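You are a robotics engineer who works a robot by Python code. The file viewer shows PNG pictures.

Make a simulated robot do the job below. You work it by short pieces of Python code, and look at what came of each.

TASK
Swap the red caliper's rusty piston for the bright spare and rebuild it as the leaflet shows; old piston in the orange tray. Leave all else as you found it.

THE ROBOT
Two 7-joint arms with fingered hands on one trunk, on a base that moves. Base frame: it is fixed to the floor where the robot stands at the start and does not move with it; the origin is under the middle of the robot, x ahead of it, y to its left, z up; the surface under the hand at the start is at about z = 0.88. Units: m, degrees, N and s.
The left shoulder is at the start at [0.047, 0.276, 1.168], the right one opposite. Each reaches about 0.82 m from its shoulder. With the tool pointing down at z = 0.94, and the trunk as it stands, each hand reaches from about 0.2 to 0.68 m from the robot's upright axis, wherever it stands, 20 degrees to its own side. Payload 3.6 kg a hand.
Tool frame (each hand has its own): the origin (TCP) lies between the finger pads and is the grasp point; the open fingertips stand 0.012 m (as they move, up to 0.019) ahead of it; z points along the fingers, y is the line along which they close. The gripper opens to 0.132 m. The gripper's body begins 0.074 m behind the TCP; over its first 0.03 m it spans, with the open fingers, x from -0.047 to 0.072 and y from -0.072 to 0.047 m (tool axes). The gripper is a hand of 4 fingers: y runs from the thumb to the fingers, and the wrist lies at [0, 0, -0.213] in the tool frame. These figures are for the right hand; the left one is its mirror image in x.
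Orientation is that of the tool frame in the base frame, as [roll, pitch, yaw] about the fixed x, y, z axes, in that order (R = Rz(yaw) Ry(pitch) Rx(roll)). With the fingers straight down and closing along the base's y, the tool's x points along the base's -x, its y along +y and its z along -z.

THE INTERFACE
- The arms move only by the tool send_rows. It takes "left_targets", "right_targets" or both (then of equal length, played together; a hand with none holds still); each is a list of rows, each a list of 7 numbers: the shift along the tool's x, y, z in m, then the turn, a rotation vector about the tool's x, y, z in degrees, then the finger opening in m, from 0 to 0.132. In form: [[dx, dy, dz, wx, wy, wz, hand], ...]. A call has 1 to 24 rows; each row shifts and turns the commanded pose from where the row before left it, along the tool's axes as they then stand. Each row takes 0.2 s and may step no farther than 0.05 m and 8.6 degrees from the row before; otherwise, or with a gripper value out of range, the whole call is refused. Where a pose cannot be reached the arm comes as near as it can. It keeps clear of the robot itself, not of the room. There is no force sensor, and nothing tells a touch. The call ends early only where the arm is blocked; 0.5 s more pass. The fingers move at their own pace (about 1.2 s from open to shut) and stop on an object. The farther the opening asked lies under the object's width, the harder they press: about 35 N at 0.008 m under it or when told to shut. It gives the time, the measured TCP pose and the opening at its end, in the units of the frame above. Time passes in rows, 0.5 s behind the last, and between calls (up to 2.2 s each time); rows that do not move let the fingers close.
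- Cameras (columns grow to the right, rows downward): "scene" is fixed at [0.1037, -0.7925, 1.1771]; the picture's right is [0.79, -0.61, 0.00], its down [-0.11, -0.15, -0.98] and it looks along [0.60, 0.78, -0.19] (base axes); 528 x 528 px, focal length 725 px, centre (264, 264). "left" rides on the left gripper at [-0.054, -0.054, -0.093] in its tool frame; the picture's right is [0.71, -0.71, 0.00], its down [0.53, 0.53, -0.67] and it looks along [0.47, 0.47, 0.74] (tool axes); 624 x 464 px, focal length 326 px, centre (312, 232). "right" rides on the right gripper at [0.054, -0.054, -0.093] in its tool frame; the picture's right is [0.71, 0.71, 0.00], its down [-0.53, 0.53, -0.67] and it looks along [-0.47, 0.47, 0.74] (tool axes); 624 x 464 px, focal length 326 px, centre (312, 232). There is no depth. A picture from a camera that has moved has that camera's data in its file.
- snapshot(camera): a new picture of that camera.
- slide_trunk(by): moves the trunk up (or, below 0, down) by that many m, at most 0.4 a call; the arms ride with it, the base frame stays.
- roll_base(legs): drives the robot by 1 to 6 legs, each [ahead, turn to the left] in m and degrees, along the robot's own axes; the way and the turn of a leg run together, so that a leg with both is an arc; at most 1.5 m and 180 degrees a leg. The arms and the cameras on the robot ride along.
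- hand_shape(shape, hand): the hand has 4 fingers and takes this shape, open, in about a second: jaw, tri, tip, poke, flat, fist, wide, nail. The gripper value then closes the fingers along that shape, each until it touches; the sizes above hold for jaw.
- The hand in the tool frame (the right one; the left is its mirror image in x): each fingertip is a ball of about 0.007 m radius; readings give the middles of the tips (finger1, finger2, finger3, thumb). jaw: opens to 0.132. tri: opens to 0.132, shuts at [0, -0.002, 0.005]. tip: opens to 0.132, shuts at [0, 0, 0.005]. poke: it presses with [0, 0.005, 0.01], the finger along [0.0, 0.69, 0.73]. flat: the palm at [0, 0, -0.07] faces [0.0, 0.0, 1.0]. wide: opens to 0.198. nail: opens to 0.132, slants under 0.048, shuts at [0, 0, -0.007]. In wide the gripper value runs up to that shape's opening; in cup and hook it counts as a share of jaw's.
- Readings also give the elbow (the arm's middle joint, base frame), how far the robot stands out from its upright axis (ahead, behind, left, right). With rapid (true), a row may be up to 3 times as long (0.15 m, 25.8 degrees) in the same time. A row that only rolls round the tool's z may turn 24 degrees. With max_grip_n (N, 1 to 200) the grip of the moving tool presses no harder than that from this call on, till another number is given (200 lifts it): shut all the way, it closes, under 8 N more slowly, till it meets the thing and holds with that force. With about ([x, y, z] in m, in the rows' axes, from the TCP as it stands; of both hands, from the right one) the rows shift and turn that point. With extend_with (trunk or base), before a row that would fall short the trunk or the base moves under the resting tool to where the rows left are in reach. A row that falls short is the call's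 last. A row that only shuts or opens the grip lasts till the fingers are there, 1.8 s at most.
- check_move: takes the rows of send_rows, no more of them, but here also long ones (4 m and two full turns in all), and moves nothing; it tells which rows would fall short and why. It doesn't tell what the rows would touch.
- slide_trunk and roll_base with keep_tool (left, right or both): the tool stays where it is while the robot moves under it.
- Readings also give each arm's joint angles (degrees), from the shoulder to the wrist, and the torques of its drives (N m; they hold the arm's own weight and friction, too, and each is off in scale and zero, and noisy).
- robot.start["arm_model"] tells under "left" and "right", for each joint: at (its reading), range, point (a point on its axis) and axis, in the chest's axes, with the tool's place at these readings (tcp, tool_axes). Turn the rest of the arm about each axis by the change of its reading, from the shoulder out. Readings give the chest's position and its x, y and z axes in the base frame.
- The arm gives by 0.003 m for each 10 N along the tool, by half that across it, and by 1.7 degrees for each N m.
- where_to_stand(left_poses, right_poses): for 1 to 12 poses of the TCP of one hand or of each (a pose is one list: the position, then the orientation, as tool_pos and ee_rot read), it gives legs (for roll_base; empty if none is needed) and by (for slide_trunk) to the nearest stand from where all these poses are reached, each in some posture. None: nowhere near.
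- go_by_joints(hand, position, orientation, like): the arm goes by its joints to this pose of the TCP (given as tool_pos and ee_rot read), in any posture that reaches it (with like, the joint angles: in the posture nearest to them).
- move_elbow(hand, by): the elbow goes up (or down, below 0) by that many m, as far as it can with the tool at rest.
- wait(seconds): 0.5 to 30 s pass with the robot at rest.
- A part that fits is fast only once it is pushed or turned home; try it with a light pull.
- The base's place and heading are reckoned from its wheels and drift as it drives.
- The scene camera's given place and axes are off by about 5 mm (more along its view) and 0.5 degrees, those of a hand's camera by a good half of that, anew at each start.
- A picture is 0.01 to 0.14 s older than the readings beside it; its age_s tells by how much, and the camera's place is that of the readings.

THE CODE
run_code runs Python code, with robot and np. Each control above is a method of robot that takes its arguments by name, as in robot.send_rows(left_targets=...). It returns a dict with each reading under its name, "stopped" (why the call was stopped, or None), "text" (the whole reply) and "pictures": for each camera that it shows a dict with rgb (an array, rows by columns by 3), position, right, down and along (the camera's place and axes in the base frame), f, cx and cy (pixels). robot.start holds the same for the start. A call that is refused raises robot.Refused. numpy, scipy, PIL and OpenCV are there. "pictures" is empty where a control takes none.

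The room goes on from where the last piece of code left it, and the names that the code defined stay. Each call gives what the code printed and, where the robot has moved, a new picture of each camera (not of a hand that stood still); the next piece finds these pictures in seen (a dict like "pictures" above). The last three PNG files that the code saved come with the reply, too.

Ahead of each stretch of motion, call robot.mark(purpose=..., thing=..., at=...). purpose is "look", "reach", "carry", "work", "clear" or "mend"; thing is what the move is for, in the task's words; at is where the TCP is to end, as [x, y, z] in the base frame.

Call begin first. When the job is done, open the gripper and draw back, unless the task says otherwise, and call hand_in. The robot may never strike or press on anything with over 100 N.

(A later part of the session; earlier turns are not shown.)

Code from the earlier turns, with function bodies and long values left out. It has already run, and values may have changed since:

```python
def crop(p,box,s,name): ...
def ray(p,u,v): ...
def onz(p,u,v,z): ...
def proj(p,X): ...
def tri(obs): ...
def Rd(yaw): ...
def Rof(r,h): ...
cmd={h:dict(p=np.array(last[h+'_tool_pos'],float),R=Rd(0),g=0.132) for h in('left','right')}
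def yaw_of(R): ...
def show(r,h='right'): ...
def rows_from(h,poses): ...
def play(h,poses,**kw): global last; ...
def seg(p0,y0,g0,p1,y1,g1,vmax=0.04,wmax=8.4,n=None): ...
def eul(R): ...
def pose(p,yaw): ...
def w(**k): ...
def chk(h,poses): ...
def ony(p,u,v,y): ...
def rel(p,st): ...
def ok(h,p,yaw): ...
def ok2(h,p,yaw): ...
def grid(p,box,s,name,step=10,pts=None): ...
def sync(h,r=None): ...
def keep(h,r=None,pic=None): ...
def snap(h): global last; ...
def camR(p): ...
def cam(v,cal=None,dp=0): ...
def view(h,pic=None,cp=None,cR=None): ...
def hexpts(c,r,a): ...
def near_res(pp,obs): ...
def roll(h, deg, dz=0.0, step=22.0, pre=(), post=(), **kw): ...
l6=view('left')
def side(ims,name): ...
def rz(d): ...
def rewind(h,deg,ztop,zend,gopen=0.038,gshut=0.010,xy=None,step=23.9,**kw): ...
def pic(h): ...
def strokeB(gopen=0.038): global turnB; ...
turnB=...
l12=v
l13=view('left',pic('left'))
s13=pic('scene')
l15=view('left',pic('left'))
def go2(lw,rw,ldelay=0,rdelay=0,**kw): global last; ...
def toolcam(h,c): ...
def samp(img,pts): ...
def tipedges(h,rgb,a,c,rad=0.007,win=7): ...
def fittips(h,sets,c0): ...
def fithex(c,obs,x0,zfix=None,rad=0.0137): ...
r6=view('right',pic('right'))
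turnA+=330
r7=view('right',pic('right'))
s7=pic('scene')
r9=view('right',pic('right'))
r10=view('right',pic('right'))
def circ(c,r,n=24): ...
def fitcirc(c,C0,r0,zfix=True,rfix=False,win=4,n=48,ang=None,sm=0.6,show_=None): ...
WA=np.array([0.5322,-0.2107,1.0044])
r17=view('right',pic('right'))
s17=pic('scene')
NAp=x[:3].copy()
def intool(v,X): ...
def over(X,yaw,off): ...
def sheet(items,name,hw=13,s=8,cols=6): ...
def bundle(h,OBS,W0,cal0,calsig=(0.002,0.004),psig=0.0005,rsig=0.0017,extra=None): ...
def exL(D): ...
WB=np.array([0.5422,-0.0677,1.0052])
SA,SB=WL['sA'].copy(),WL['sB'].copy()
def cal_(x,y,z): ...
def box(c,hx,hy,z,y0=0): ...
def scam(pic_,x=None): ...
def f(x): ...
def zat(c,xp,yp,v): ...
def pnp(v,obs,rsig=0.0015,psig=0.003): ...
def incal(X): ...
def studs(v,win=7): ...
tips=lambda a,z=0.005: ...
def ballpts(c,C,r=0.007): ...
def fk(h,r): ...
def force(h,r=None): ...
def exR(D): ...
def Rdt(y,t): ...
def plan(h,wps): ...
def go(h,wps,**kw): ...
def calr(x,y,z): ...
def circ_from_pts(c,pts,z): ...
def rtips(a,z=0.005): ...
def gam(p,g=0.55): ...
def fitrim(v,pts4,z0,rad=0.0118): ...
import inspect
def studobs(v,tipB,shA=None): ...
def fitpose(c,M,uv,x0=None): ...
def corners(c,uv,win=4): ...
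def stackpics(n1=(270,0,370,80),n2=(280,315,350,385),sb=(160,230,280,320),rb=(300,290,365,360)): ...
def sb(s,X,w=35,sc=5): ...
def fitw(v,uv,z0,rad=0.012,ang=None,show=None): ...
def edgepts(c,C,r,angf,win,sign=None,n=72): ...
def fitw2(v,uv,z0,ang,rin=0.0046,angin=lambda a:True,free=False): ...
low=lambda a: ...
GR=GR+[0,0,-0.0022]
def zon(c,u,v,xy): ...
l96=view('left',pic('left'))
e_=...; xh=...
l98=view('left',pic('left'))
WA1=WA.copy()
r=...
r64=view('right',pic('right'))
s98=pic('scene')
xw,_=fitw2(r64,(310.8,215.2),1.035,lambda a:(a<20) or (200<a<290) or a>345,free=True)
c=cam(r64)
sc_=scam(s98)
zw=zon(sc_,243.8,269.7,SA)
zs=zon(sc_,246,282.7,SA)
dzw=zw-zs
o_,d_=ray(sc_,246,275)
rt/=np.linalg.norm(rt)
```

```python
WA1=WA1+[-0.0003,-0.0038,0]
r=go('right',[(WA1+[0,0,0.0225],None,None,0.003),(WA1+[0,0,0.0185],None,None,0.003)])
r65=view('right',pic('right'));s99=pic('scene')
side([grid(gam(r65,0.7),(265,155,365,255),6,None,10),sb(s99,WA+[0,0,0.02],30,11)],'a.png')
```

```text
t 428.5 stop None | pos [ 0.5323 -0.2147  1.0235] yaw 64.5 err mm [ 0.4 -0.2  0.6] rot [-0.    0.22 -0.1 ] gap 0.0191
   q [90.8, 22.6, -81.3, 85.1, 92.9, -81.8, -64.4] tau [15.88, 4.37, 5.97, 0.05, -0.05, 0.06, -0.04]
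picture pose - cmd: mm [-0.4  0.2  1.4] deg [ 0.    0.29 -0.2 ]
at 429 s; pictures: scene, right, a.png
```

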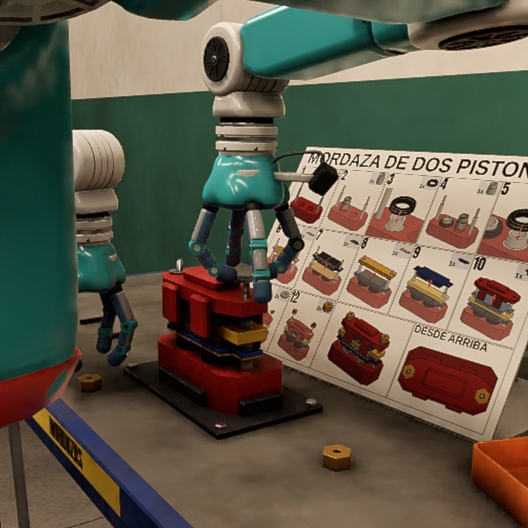

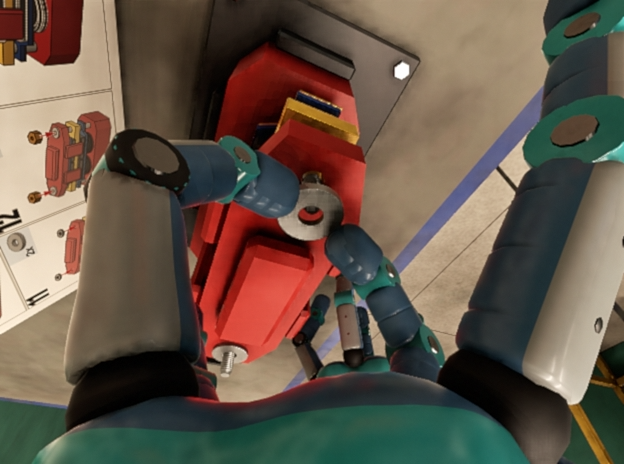

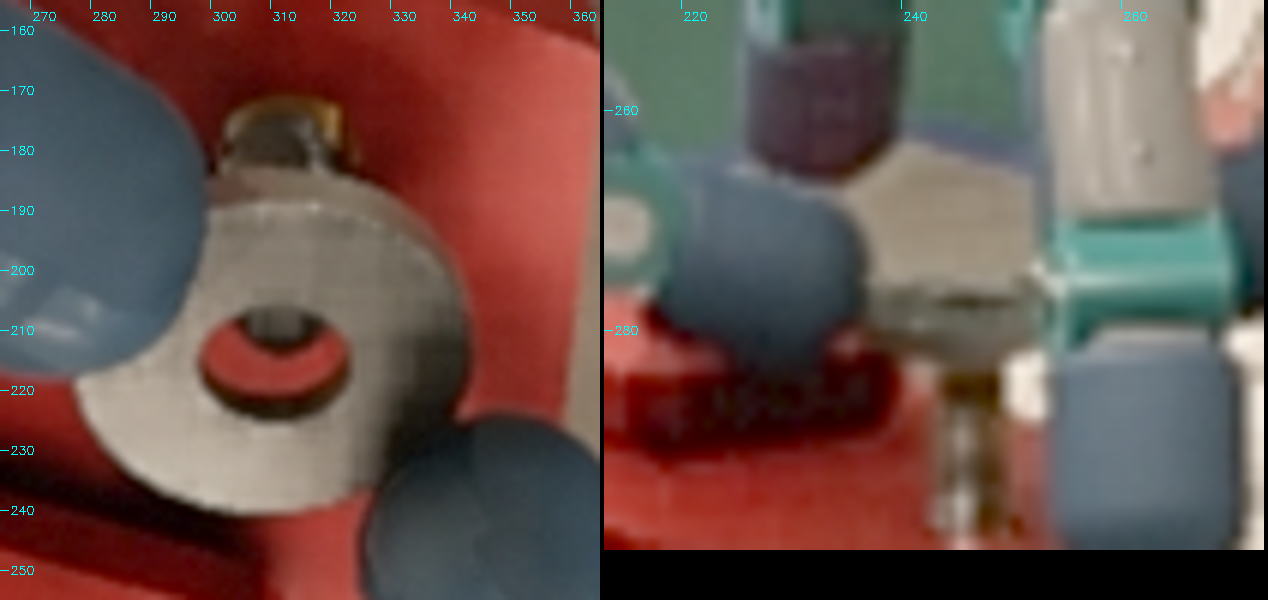

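```python
r=go('right',[(WA1+[0,0,0.011],None,None,0.003),(WA1+[0.0,0,0.0],None,None,0.004)])
force('right')
r66=view('right',pic('right'));s100=pic('scene')
side([grid(gam(r66,0.7),(265,165,365,265),6,None,10),sb(s100,WA+[0,0,0.005],30,11)],'a.png')
```

```text
t 430.2 stop None | pos [ 0.531  -0.2143  1.0053] yaw 64.4 err mm [-0.9  0.2  0.9] rot [ 0.09  0.18 -0.2 ] gap 0.0185
   q [89.1, 21.8, -82.3, 84.5, 91.2, -80.5, -64.5] tau [15.34, 3.82, 5.17, 0.26, -0.13, 0.13, -0.02]
lateral force on hand x',y': -0.6 -0.6 N tau1 15.34 (arm 0.39)
picture pose - cmd: mm [ 2.4 -0.1  1.9] deg [ 0.08  0.14 -0.11]
at 430 s; pictures: scene, right, a.png
```

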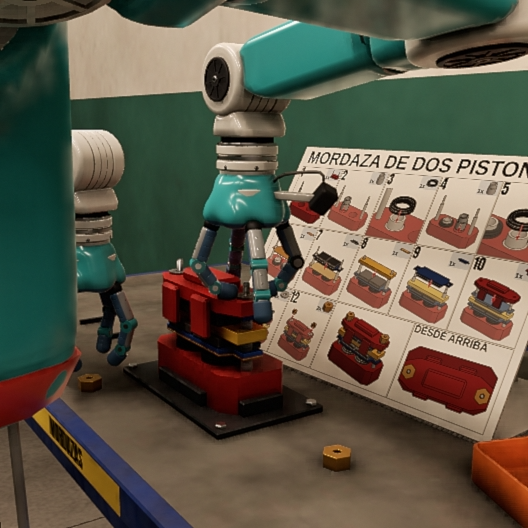

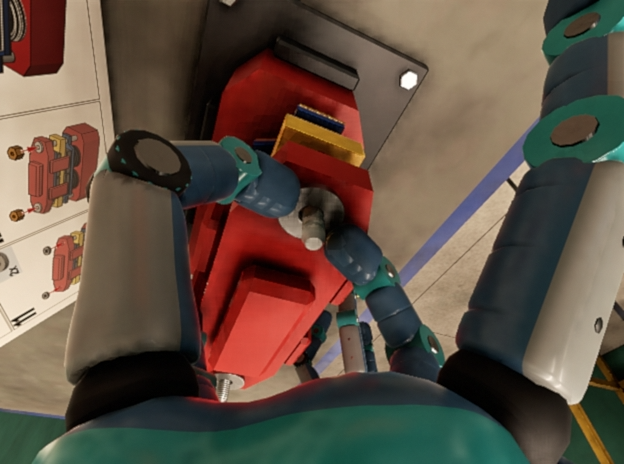

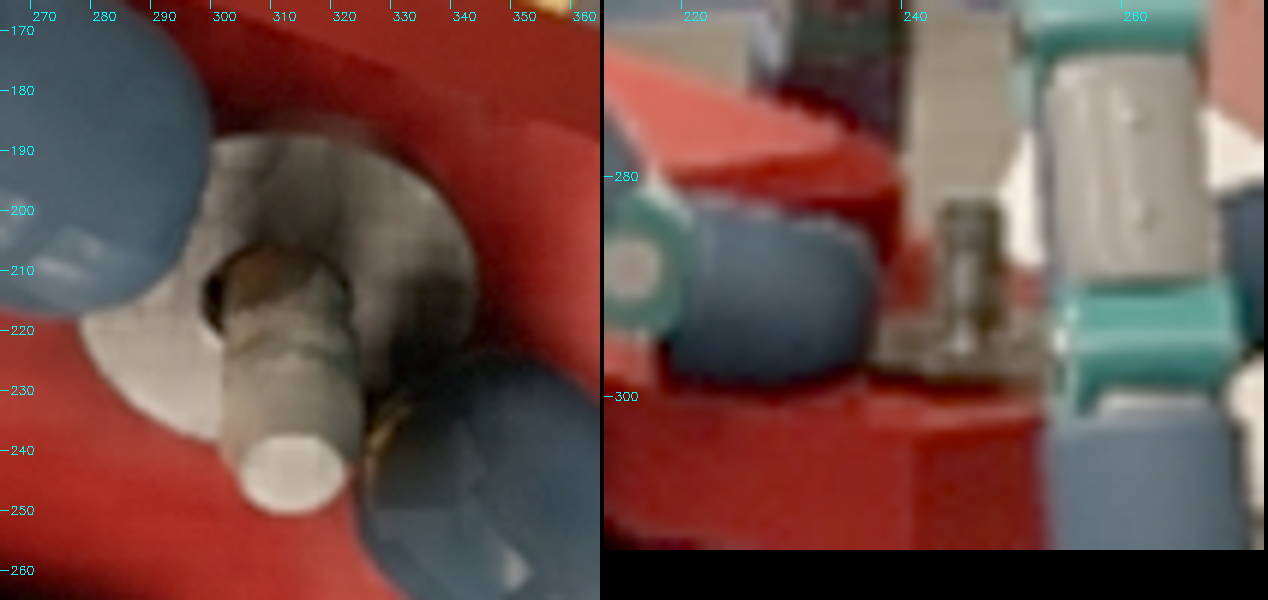

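```python
robot.mark(purpose='clear',thing='washer',at=list(WA1+[0,0,0.05]))
r=go('right',[(WA1+[0,0,0.001],None,0.028),(None,None,0.036),(None,None,0.036),(WA1+[0,0,0.025],None,None,0.012),(WA1+[0,-0.01,0.05],None,0.05,0.025),([0.53,-0.33,1.05],80,0.08,0.035)],max_grip_n=20)
r67=view('right',pic('right'));s101=pic('scene')
side([grid(gam(l98,0.7),(275,120,355,210),7,None,10),sb(s101,WA+[0,0,0.005],30,9)],'a.png')
u,v=proj(cam(r67),NAp)
grid(gam(r67,0.7),(int(u)-35,int(v)-35,int(u)+35,int(v)+35),9,'b.png',10)
```

```text
t 433.6 stop None | pos [ 0.5324 -0.3294  1.0509] yaw 80.0 err mm [2.4 0.6 0.9] rot [-0. -0.  0.] gap 0.0794
   q [88.6, 44.2, -79.1, 106.6, 94.3, -83.3, -80.0] tau [15.31, 2.97, 5.57, -0.46, -0.13, -0.11, 0.03]
picture pose - cmd: mm [3.1 0.7 0.9] deg [-0.15 -0.07 -0.08]
at 434 s; pictures: scene, right, a.png, b.png
```

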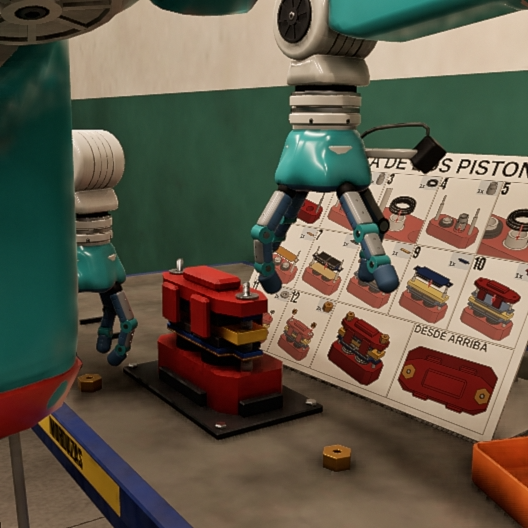

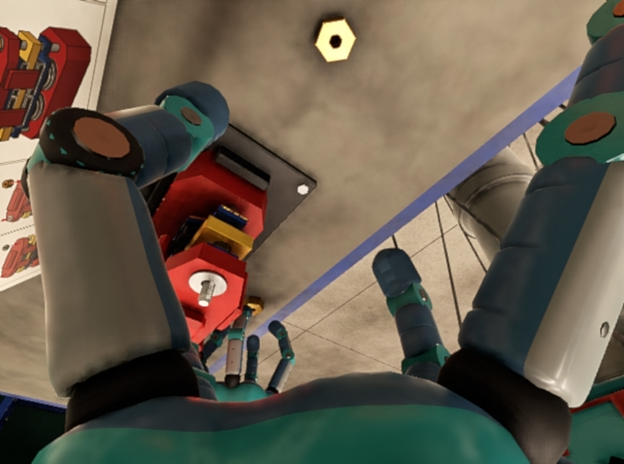

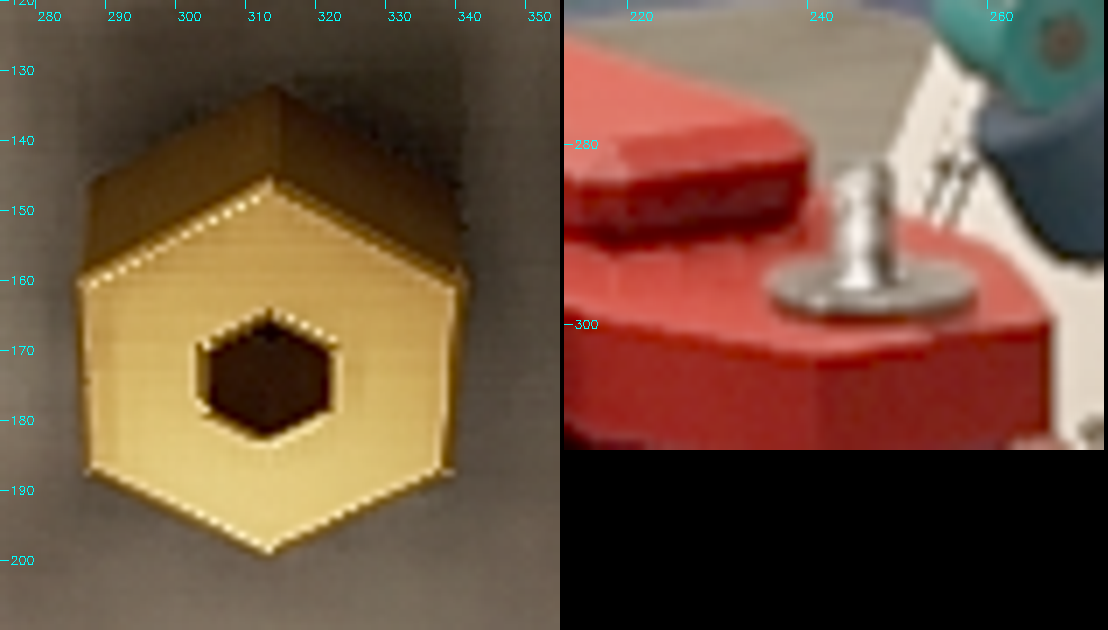

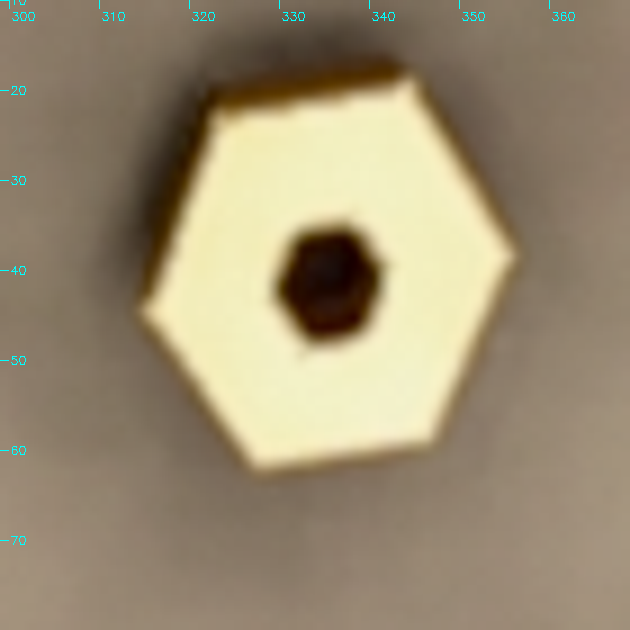

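```python
xB,e_=fithex(cam(l98),np.array([(313.7,145.3),(341.7,160.5),(339.7,187.7),(313.2,200),(287,187.7),(285.7,159.8)]),[0.43,-0.05,0.897,21]);print(xB,e_,(intool(l98,xB[:3])*1000).round(1))
xA,e_=fithex(cam(r67),np.array([(322.7,22.5),(345,18.7),(356.7,38.3),(347.3,59.7),(327.3,62.8),(314.3,44.7)]),[0.53,-0.355,0.894,40],zfix=0.8935);print(xA,e_)
x15,e_=fithex(cam(l15),np.array([(313,189.5),(347.5,206),(347.5,234.5),(315.5,248),(283,236),(281,207)]),[0.43,-0.05,0.897,31]);print(x15,e_,(intool(l15,x15[:3])*1000).round(1))
```

```text
[ 0.4283 -0.0458  0.8984 20.7993] 0.38 [-1.4 -0.1 29.1]
[ 0.5304 -0.3562  0.894  43.0939] 1.05
[ 0.4289 -0.05    0.8995 32.016 ] 0.93 [-1.1 -0.3 -2.5]
at 434 s; pictures: none, as the robot has not moved
```

```python
robot.mark(purpose='reach',thing='nuts',at=[0.429,-0.047,0.898])
r=robot.hand_shape(shape='jaw',hand='right');last=r;cmd['right']['g']=0.132
NBg=np.array([0.429,-0.0468,0.8978])
r=go2([(NBg+[0,0,0.006],None,0.042,0.008),(NBg,None,None,0.004)],
      [([0.5295,-0.352,0.97],88.1,0.05,0.03),([0.5295,-0.3555,0.9265],None,0.046,0.02)])
l99=view('left',pic('left'));r68=view('right',pic('right'))
side([grid(gam(v_,0.7),(250,120,390,280),2.7,None,20) for v_ in [l15,l99,r10,r68]],'a.png')
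```

```text
t 436.3 stop None | pos [ 0.4305 -0.0502  0.8952] yaw 126.1 err mm [ 1.5 -3.4 -2.6] rot [0.04 0.28 0.1 ] gap 0.0404
   q [56.5, 48.0, -73.0, 115.3, -113.2, 83.6, 103.8] tau [12.49, 3.58, 5.02, 3.78, 0.02, 0.0, 0.02]
t 436.3 stop None | pos [ 0.5318 -0.3554  0.9277] yaw 88.1 err mm [2.3 0.1 1.2] rot [-0.3   0.11 -0.  ] gap 0.0476
   q [76.5, 42.6, -87.2, 105.1, 80.4, -73.5, -88.9] tau [15.25, 4.12, 5.4, 0.68, -0.11, -0.07, 0.01]
picture pose - cmd: mm [-0.6 -1.2 -2.4] deg [0.04 0.28 0.07]
picture pose - cmd: mm [ 2.8 -0.3  0.7] deg [-0.14  0.1  -0.03]
at 436 s; pictures: scene, right, left, a.png
```

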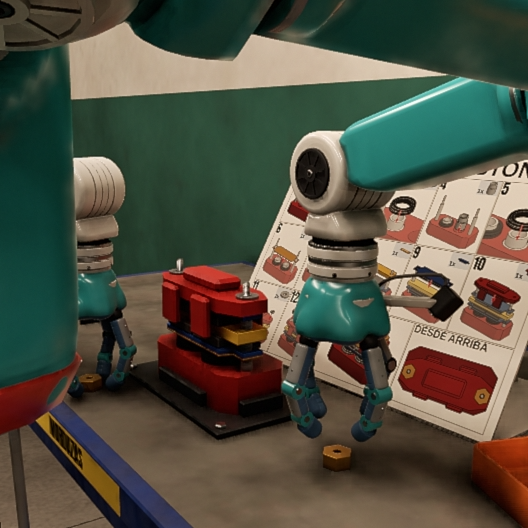

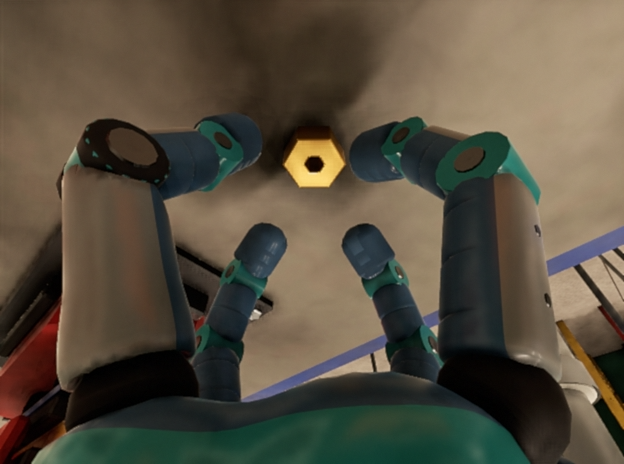

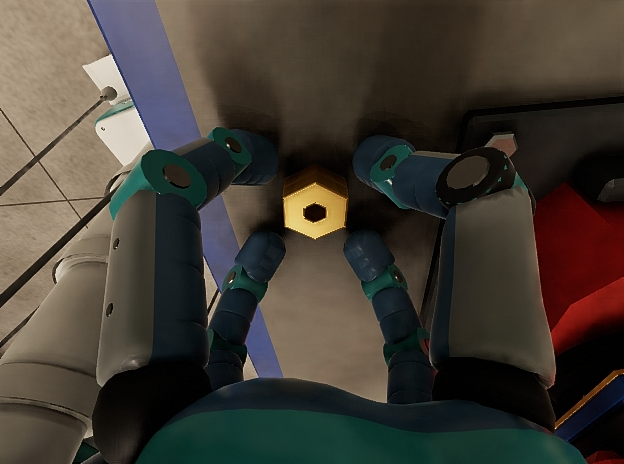

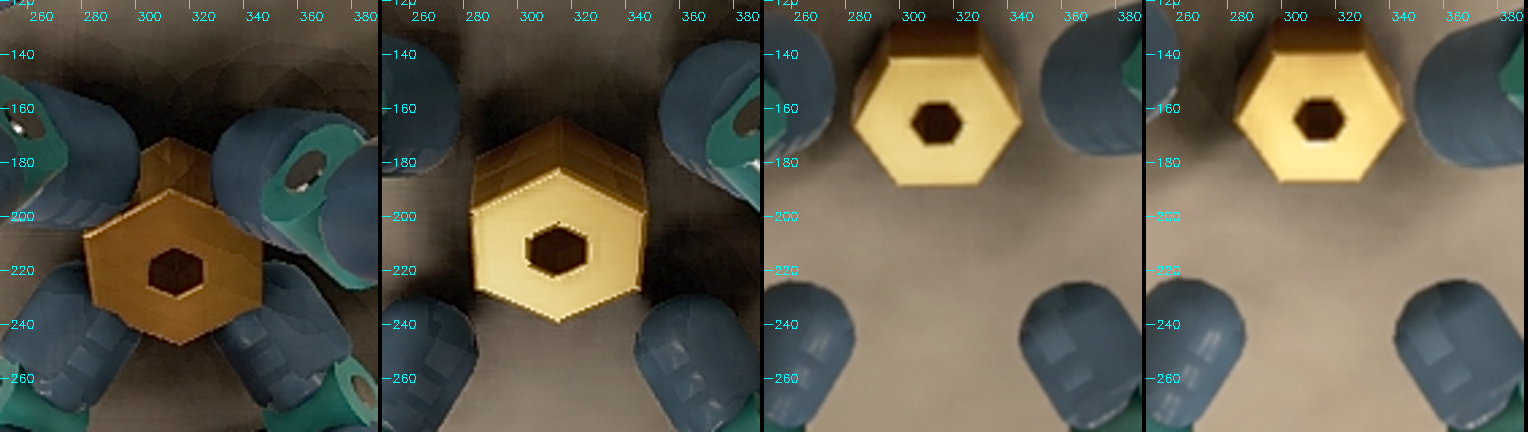

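```python
s102=pic('scene');sc_=scam(s102)
ft=np.array(last['left_fingertips']);print(ft)
Wt=cmd['left']['p']+ft@cmd['left']['R'].T
pp=np.concatenate([ballpts(sc_,w_) for w_ in Wt]) if False else proj(sc_,Wt)
print(pp)
a=grid(gam(s102),(60,350,140,410),10,None,10,np.r_[pp,proj(sc_,hexpts([0.4290,-0.0468,0.8955],0.01386,21)[::4] if False else circ([0.429,-0.0468,0.8955],0.0138,12))])
b=grid(gam(l99,0.7),(275,155,355,245),7,None,10)
side([a,b],'a.png')
x99,e_=fithex(cam(l99),np.array([(315.3,181.3),(347.5,198.5),(345.5,227.3),(315,240),(284.3,227.3),(282.7,198.5)]),[0.43,-0.05,0.897,21],rad=0.01386);print(x99,e_,(intool(l99,x99[:3])*1000).round(1))
```

```text
[[-0.0283 -0.0001  0.0052]
 [-0.0005  0.0272  0.0054]
 [ 0.0273  0.0004  0.0052]
 [ 0.0001 -0.0277  0.0056]]
[[ 64.24848341 377.06961159]
 [ 72.84953991 388.02777138]
 [107.40470823 382.40212994]
 [ 98.43785064 372.20849879]]
[ 0.4286 -0.0468  0.8944 21.2299] 0.91 [-0.2  0.3  3.4]
at 436 s; pictures: a.png
```

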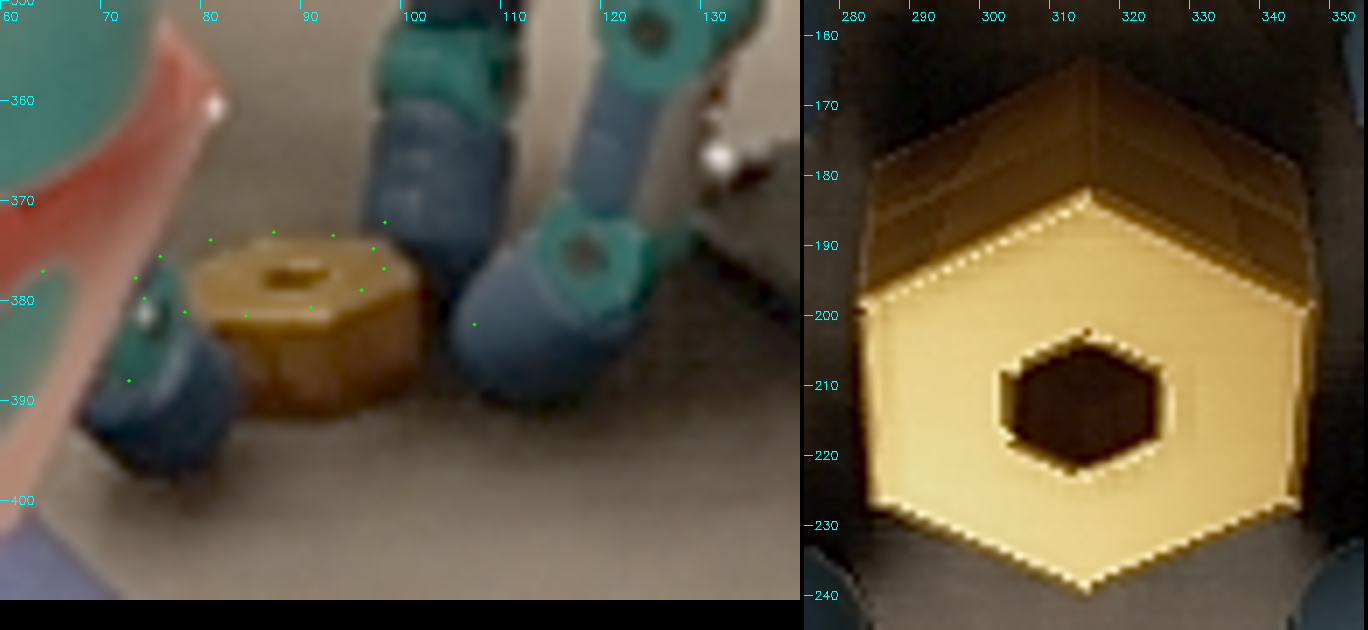

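```python
NBg=np.array([0.429,-0.0468,0.8958]);NAg=np.array([0.5295,-0.3558,0.8948])
r=go2([(NBg,None,None,0.004),(None,None,None),(None,None,0.010),(None,None,0.010)],
      [(NAg+[0,0,0.008],None,0.042,0.012),(NAg,None,None,0.004)],max_grip_n=20)
l100=view('left',pic('left'));r69=view('right',pic('right'))
side([grid(gam(v_,0.7),(250,140,390,280),2.7,None,20) for v_ in [l15,l100,r9,r69]],'a.png')
```

```text
t 437.6 stop None | pos [ 0.4299 -0.0481  0.8926] yaw 126.1 err mm [ 0.9 -1.3 -3.2] rot [0.04 0.28 0.1 ] gap 0.0186
   q [56.3, 48.0, -73.1, 115.2, -113.4, 83.4, 103.7] tau [12.27, 3.1, 4.61, 3.44, -0.16, -0.08, 0.0]
t 437.6 stop None | pos [ 0.5301 -0.3561  0.8946] yaw 88.1 err mm [ 0.6 -0.3 -0.2] rot [-0.3   0.11 -0.  ] gap 0.0418
   q [73.5, 40.7, -89.0, 102.6, 77.1, -71.2, -89.1] tau [15.13, 3.62, 5.49, 0.88, -0.04, -0.01, 0.01]
picture pose - cmd: mm [ 0.2 -0.5 -2.7] deg [-0.03  0.24  0.17]
picture pose - cmd: mm [ 0.5 -1.3  0.7] deg [-0.25  0.2   0.01]
at 438 s; pictures: scene, right, left, a.png
```

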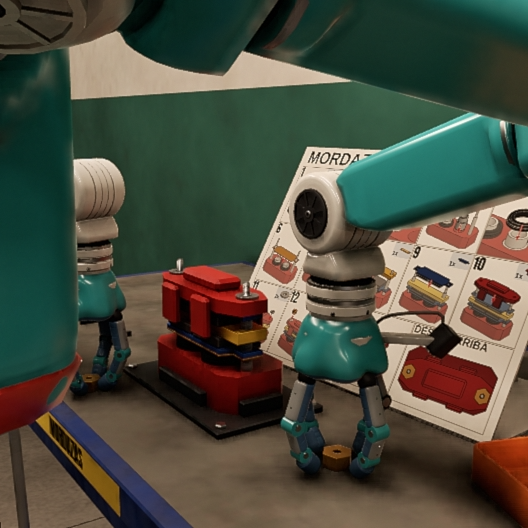

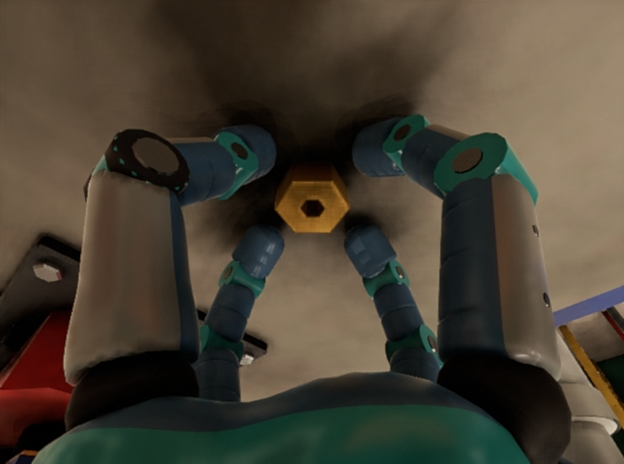

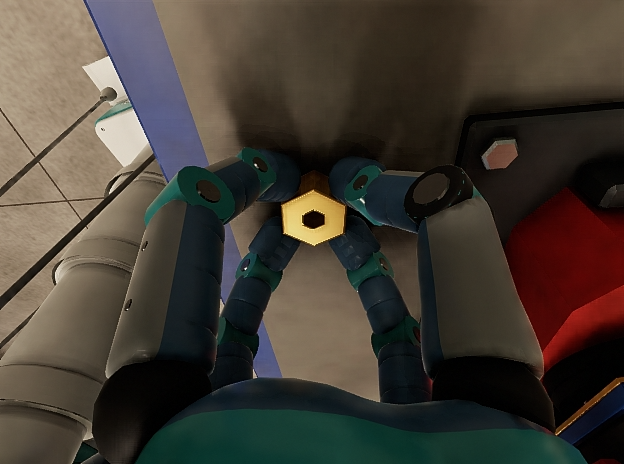

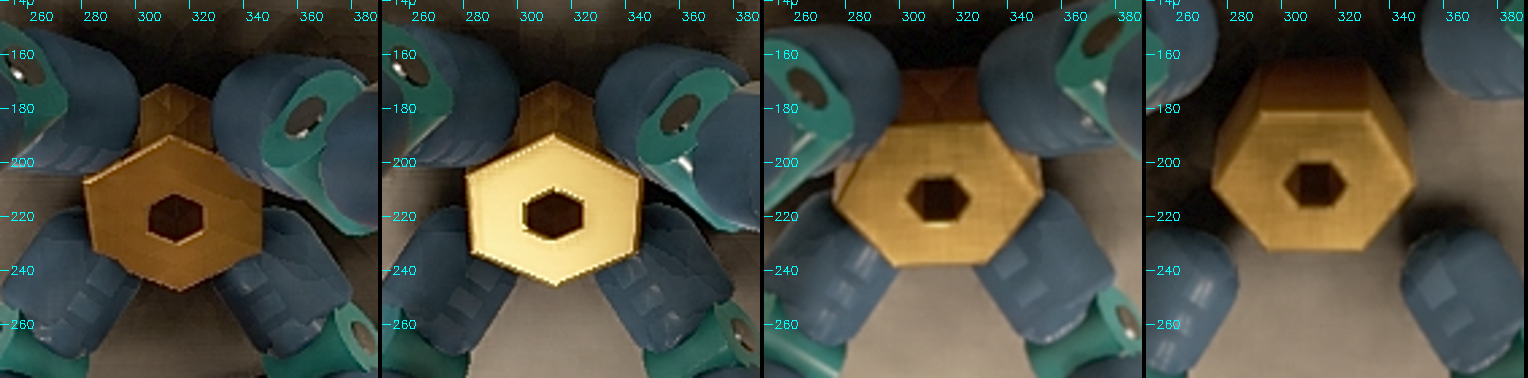

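```python
NB1=np.array([0.540,-0.0662,1.0216])
robot.mark(purpose='carry',thing='nut',at=list(NB1))
r=go2([(NBg+[0,0,0.012],None,None,0.012),(NBg+[0,0,0.085],146,None,0.03),([0.45,-0.052,1.045],165,None,0.03),([0.50,-0.06,1.06],181,None,0.03),(NB1+[-0.004,0,0.033],195,None,0.025),(NB1+[0,0,0.0215],None,None,0.006)],
      [(NAg+[0,0,-0.0005],None,None),(None,None,0.010)],max_grip_n=20)
l101=view('left',pic('left'));r70=view('right',pic('right'));s103=pic('scene')
side([grid(gam(v_,0.7),(270,135,360,255),5,None,10) for v_ in [l13,l101,r70]],'a.png')
side([sb(s13,WB+[0,0,0.025],28,12),sb(s103,WB+[0,0,0.025],28,12)],'b.png')
```

```text
t 441.1 stop None | pos [ 0.5411 -0.069   1.0414] yaw -164.9 err mm [ 1.1 -2.8 -1.7] rot [0.19 0.05 0.1 ] gap 0.0194
   q [73.8, 40.5, -61.0, 95.3, -97.3, 97.2, 161.9] tau [15.17, 4.21, 5.48, 2.35, -0.05, -0.05, 0.07]
t 441.1 stop None | pos [ 0.5305 -0.3555  0.8961] yaw 88.1 err mm [1.  0.3 1.8] rot [-0.3   0.11 -0.  ] gap 0.0227
   q [73.7, 40.9, -88.8, 102.8, 77.2, -71.4, -89.1] tau [14.92, 3.68, 5.5, 0.87, -0.05, -0.02, -0.04]
picture pose - cmd: mm [-1.  -1.3 -3.3] deg [ 0.14 -0.13  0.04]
picture pose - cmd: mm [ 2.  -1.2  1. ] deg [-0.22  0.18 -0.06]
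at 441 s; pictures: scene, right, left, a.png, b.png
```

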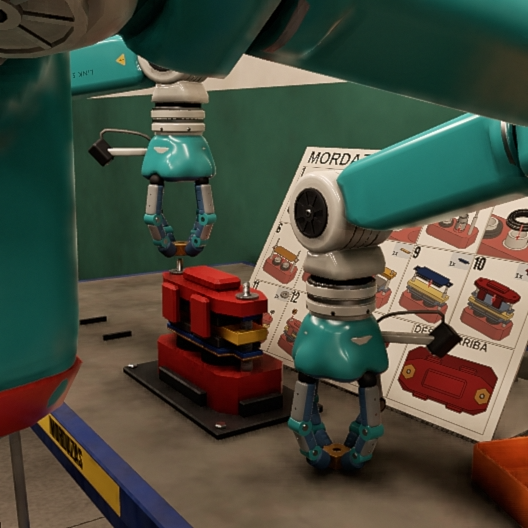

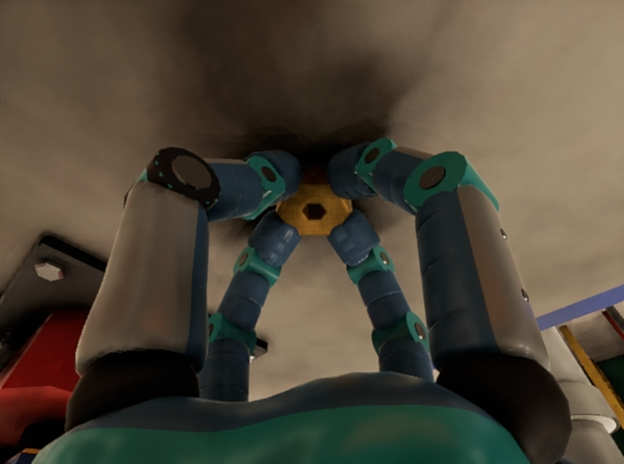

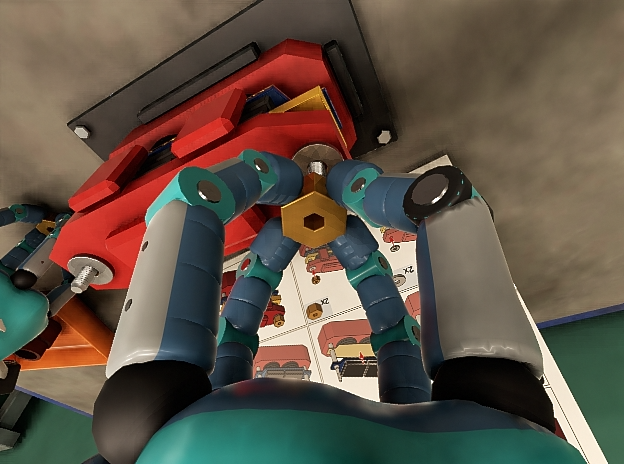

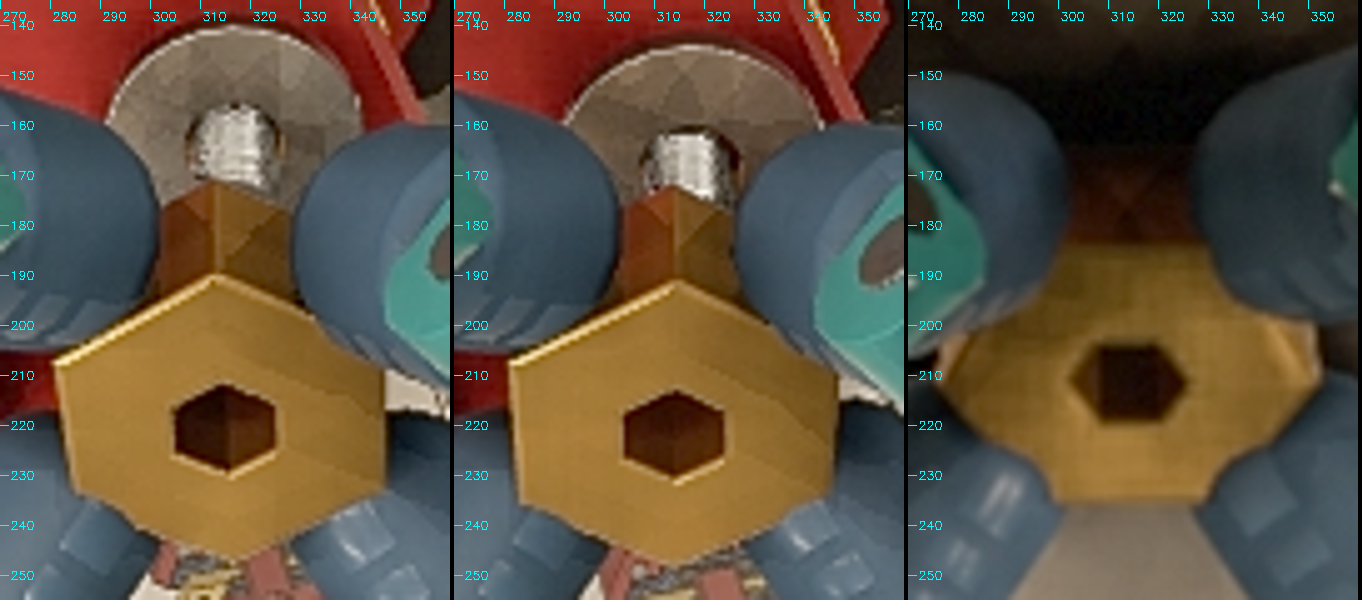

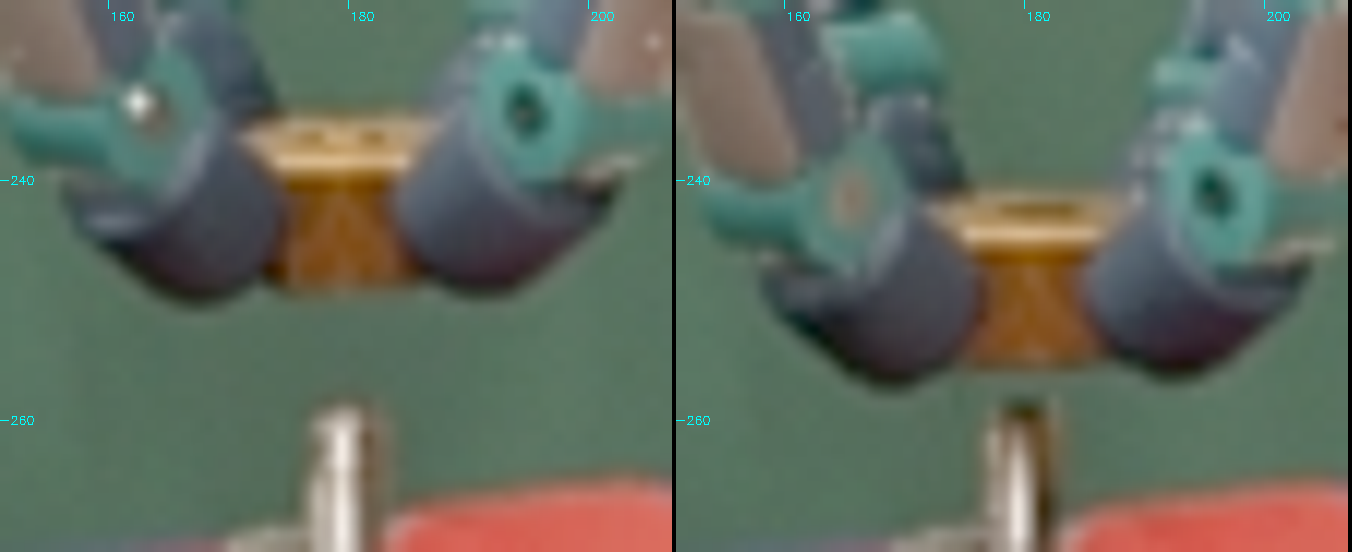

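```python
NB1=NB1+[-0.0018,-0.0003,0]
r=go('left',[(NB1+[0,0,0.018],None,None,0.002)])
l102=view('left',pic('left'));s104=pic('scene')
side([grid(gam(l102,0.7),(270,135,360,255),5.6,None,10),sb(s104,WB+[0,0,0.025],28,12)],'a.png')
```

```text
t 441.9 stop None | pos [ 0.5404 -0.0675  1.0366] yaw -164.9 err mm [ 2.2 -1.  -3. ] rot [0.19 0.05 0.1 ] gap 0.0194
   q [73.4, 40.5, -61.1, 95.5, -97.6, 97.0, 162.0] tau [15.27, 3.8, 5.58, 2.65, -0.07, -0.07, 0.02]
picture pose - cmd: mm [-0.4 -1.9 -3. ] deg [ 0.13 -0.08  0.05]
at 442 s; pictures: scene, left, a.png
```

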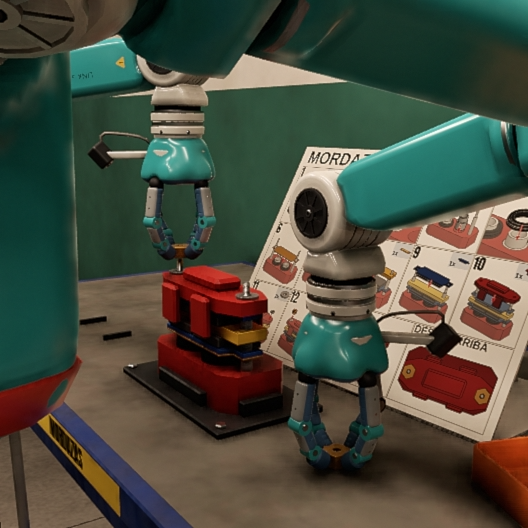

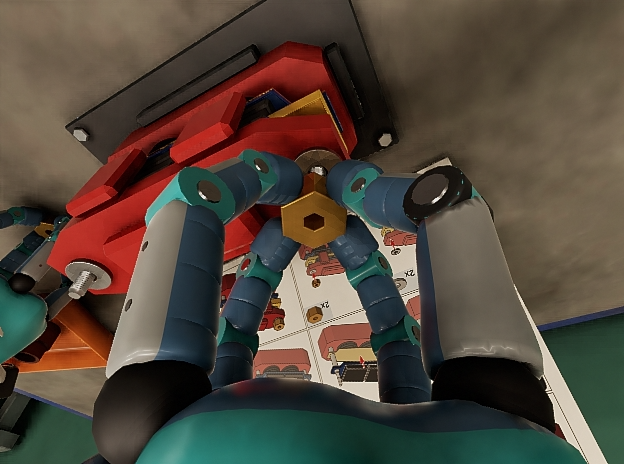

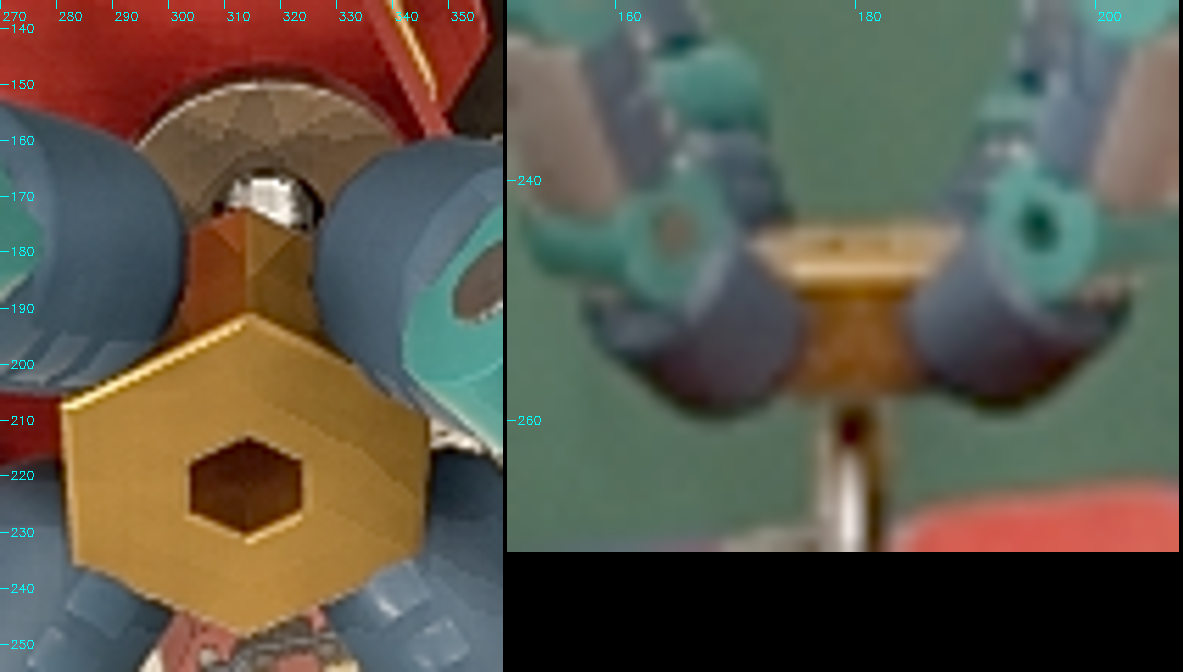

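```python
NB1=NB1+[-0.0012,-0.0006,0]
r=go('left',[(NB1+[0,0,0.0178],None,None,0.002),(NB1+[0,0,0.012],None,None,0.002)])
force('left')
l103=view('left',pic('left'));s105=pic('scene')
side([grid(gam(l103,0.7),(270,135,360,255),5.6,None,10),sb(s105,WB+[0,0,0.025],28,12)],'a.png')
```

```text
t 442.8 stop None | pos [ 0.5371 -0.0713  1.034 ] yaw -164.9 err mm [ 0.1 -4.2  0.4] rot [ 0.22 -0.04  0.1 ] gap 0.0195
   q [73.1, 40.5, -61.3, 96.0, -97.9, 96.7, 162.5] tau [13.52, 2.44, 4.49, 2.99, 0.04, -0.16, 0.05]
lateral force on hand x',y': -0.3 0.7 N tau1 13.52 (arm 0.42)
picture pose - cmd: mm [-0.4 -0.6  0.1] deg [ 0.18 -0.12  0.11]
at 443 s; pictures: scene, left, a.png
```

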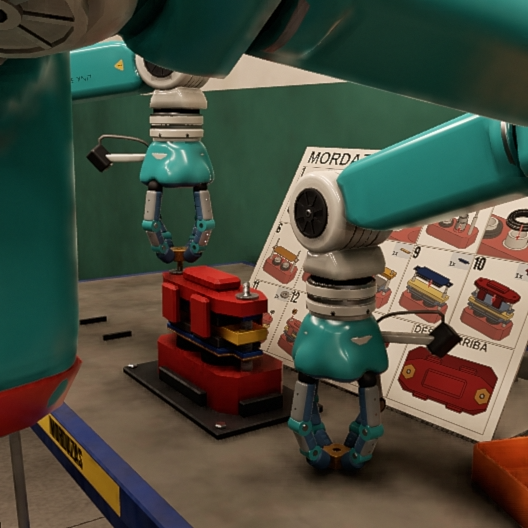

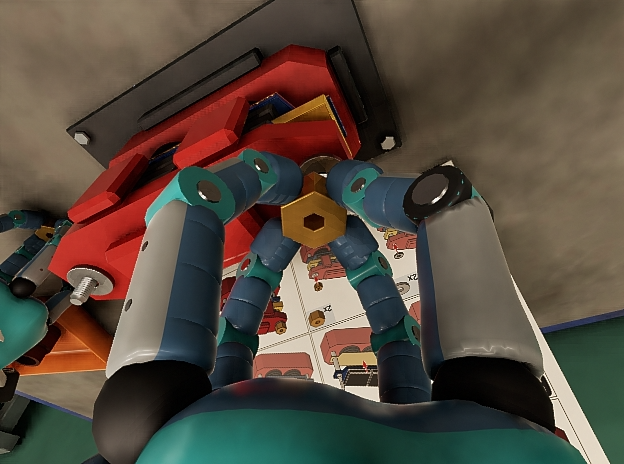

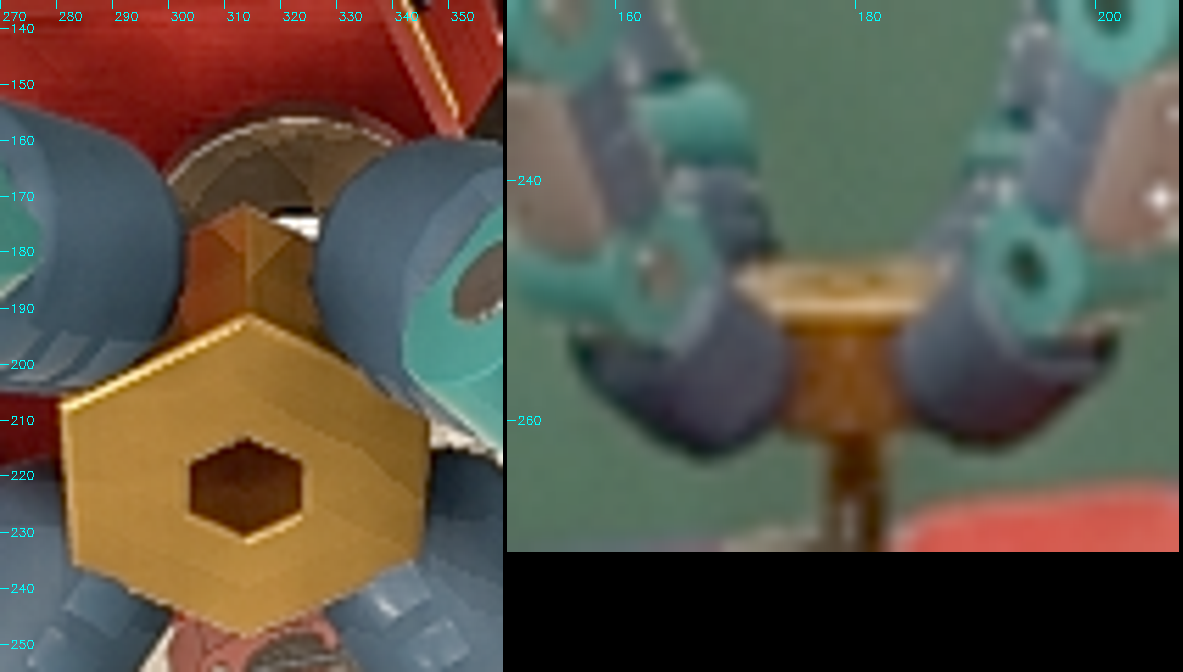

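```python
print('picture right in base',cam(l103)['right'].round(2))
NB1=NB1+[0.0020,0.0025,0]
robot.mark(purpose='mend',thing='nut',at=list(NB1))
r=go('left',[(cmd['left']['p']+[0,0,0.0055],None,None,0.006),(NB1+[0,0,0.0175],None,None,0.002)])
force('left')
l104=view('left',pic('left'));s106=pic('scene')
side([grid(gam(l104,0.7),(270,135,360,255),5.6,None,10),sb(s106,WB+[0,0,0.025],28,12)],'a.png')
```

```text
picture right in base [0.5  0.87 0.  ]
t 443.7 stop None | pos [ 0.5391 -0.067   1.0368] yaw -165.0 err mm [ 0.1 -2.4 -2.3] rot [ 0.19  0.05 -0.  ] gap 0.0195
   q [73.3, 40.8, -61.1, 95.7, -97.6, 96.9, 161.9] tau [15.53, 3.88, 5.88, 2.4, 0.14, 0.13, 0.09]
lateral force on hand x',y': 0.9 -0.1 N tau1 15.53 (arm 0.43)
picture pose - cmd: mm [-0.  -0.4 -2.8] deg [ 0.13 -0.17  0.05]
at 444 s; pictures: scene, left, a.png
```

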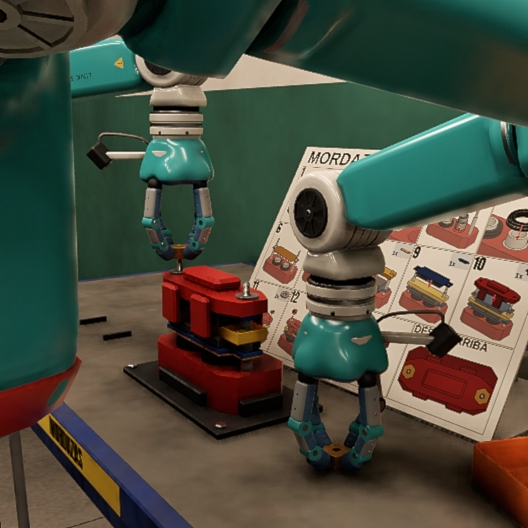

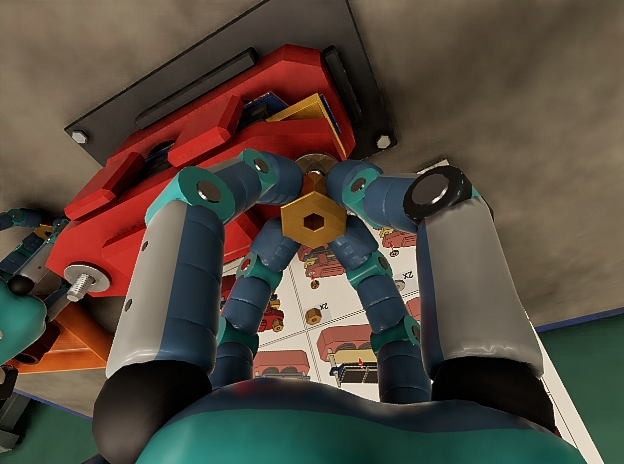

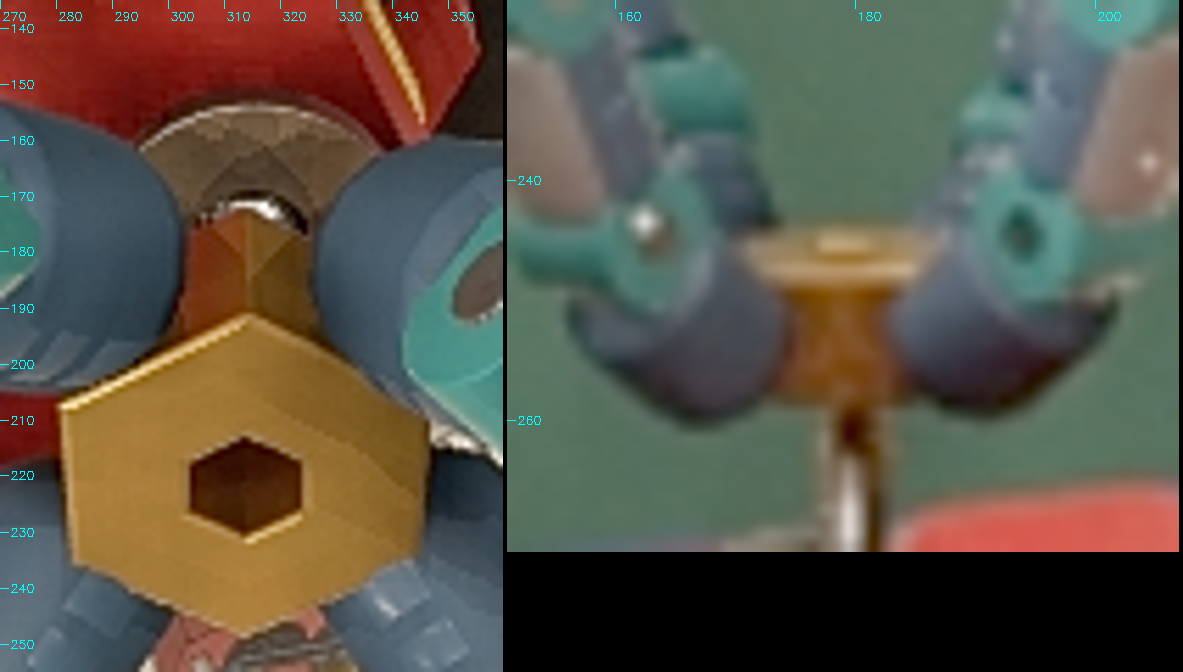

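```python
NB1=NB1+[0.0009,-0.0002,0]
robot.mark(purpose='carry',thing='nut',at=list(NB1))
r=go('left',[(NB1+[0,0,0.017],None,None,0.002),(NB1+[0,0,0.011],None,None,0.002)])
force('left')
l105=view('left',pic('left'));s107=pic('scene')
side([grid(gam(l105,0.7),(270,135,360,255),5.6,None,10),sb(s107,WB+[0,0,0.025],28,12)],'a.png')
```

```text
t 444.9 stop None | pos [ 0.5411 -0.067   1.031 ] yaw -164.9 err mm [ 1.2 -2.2 -1.6] rot [0.19 0.05 0.1 ] gap 0.0195
   q [72.9, 40.4, -61.6, 95.2, -98.2, 96.4, 161.7] tau [15.52, 2.13, 5.78, 2.61, -0.07, -0.32, 0.06]
lateral force on hand x',y': -1.2 1.0 N tau1 15.52 (arm 0.43)
picture pose - cmd: mm [-0.  -0.5 -2.8] deg [ 0.28 -0.14  0.08]
at 445 s; pictures: scene, left, a.png
```

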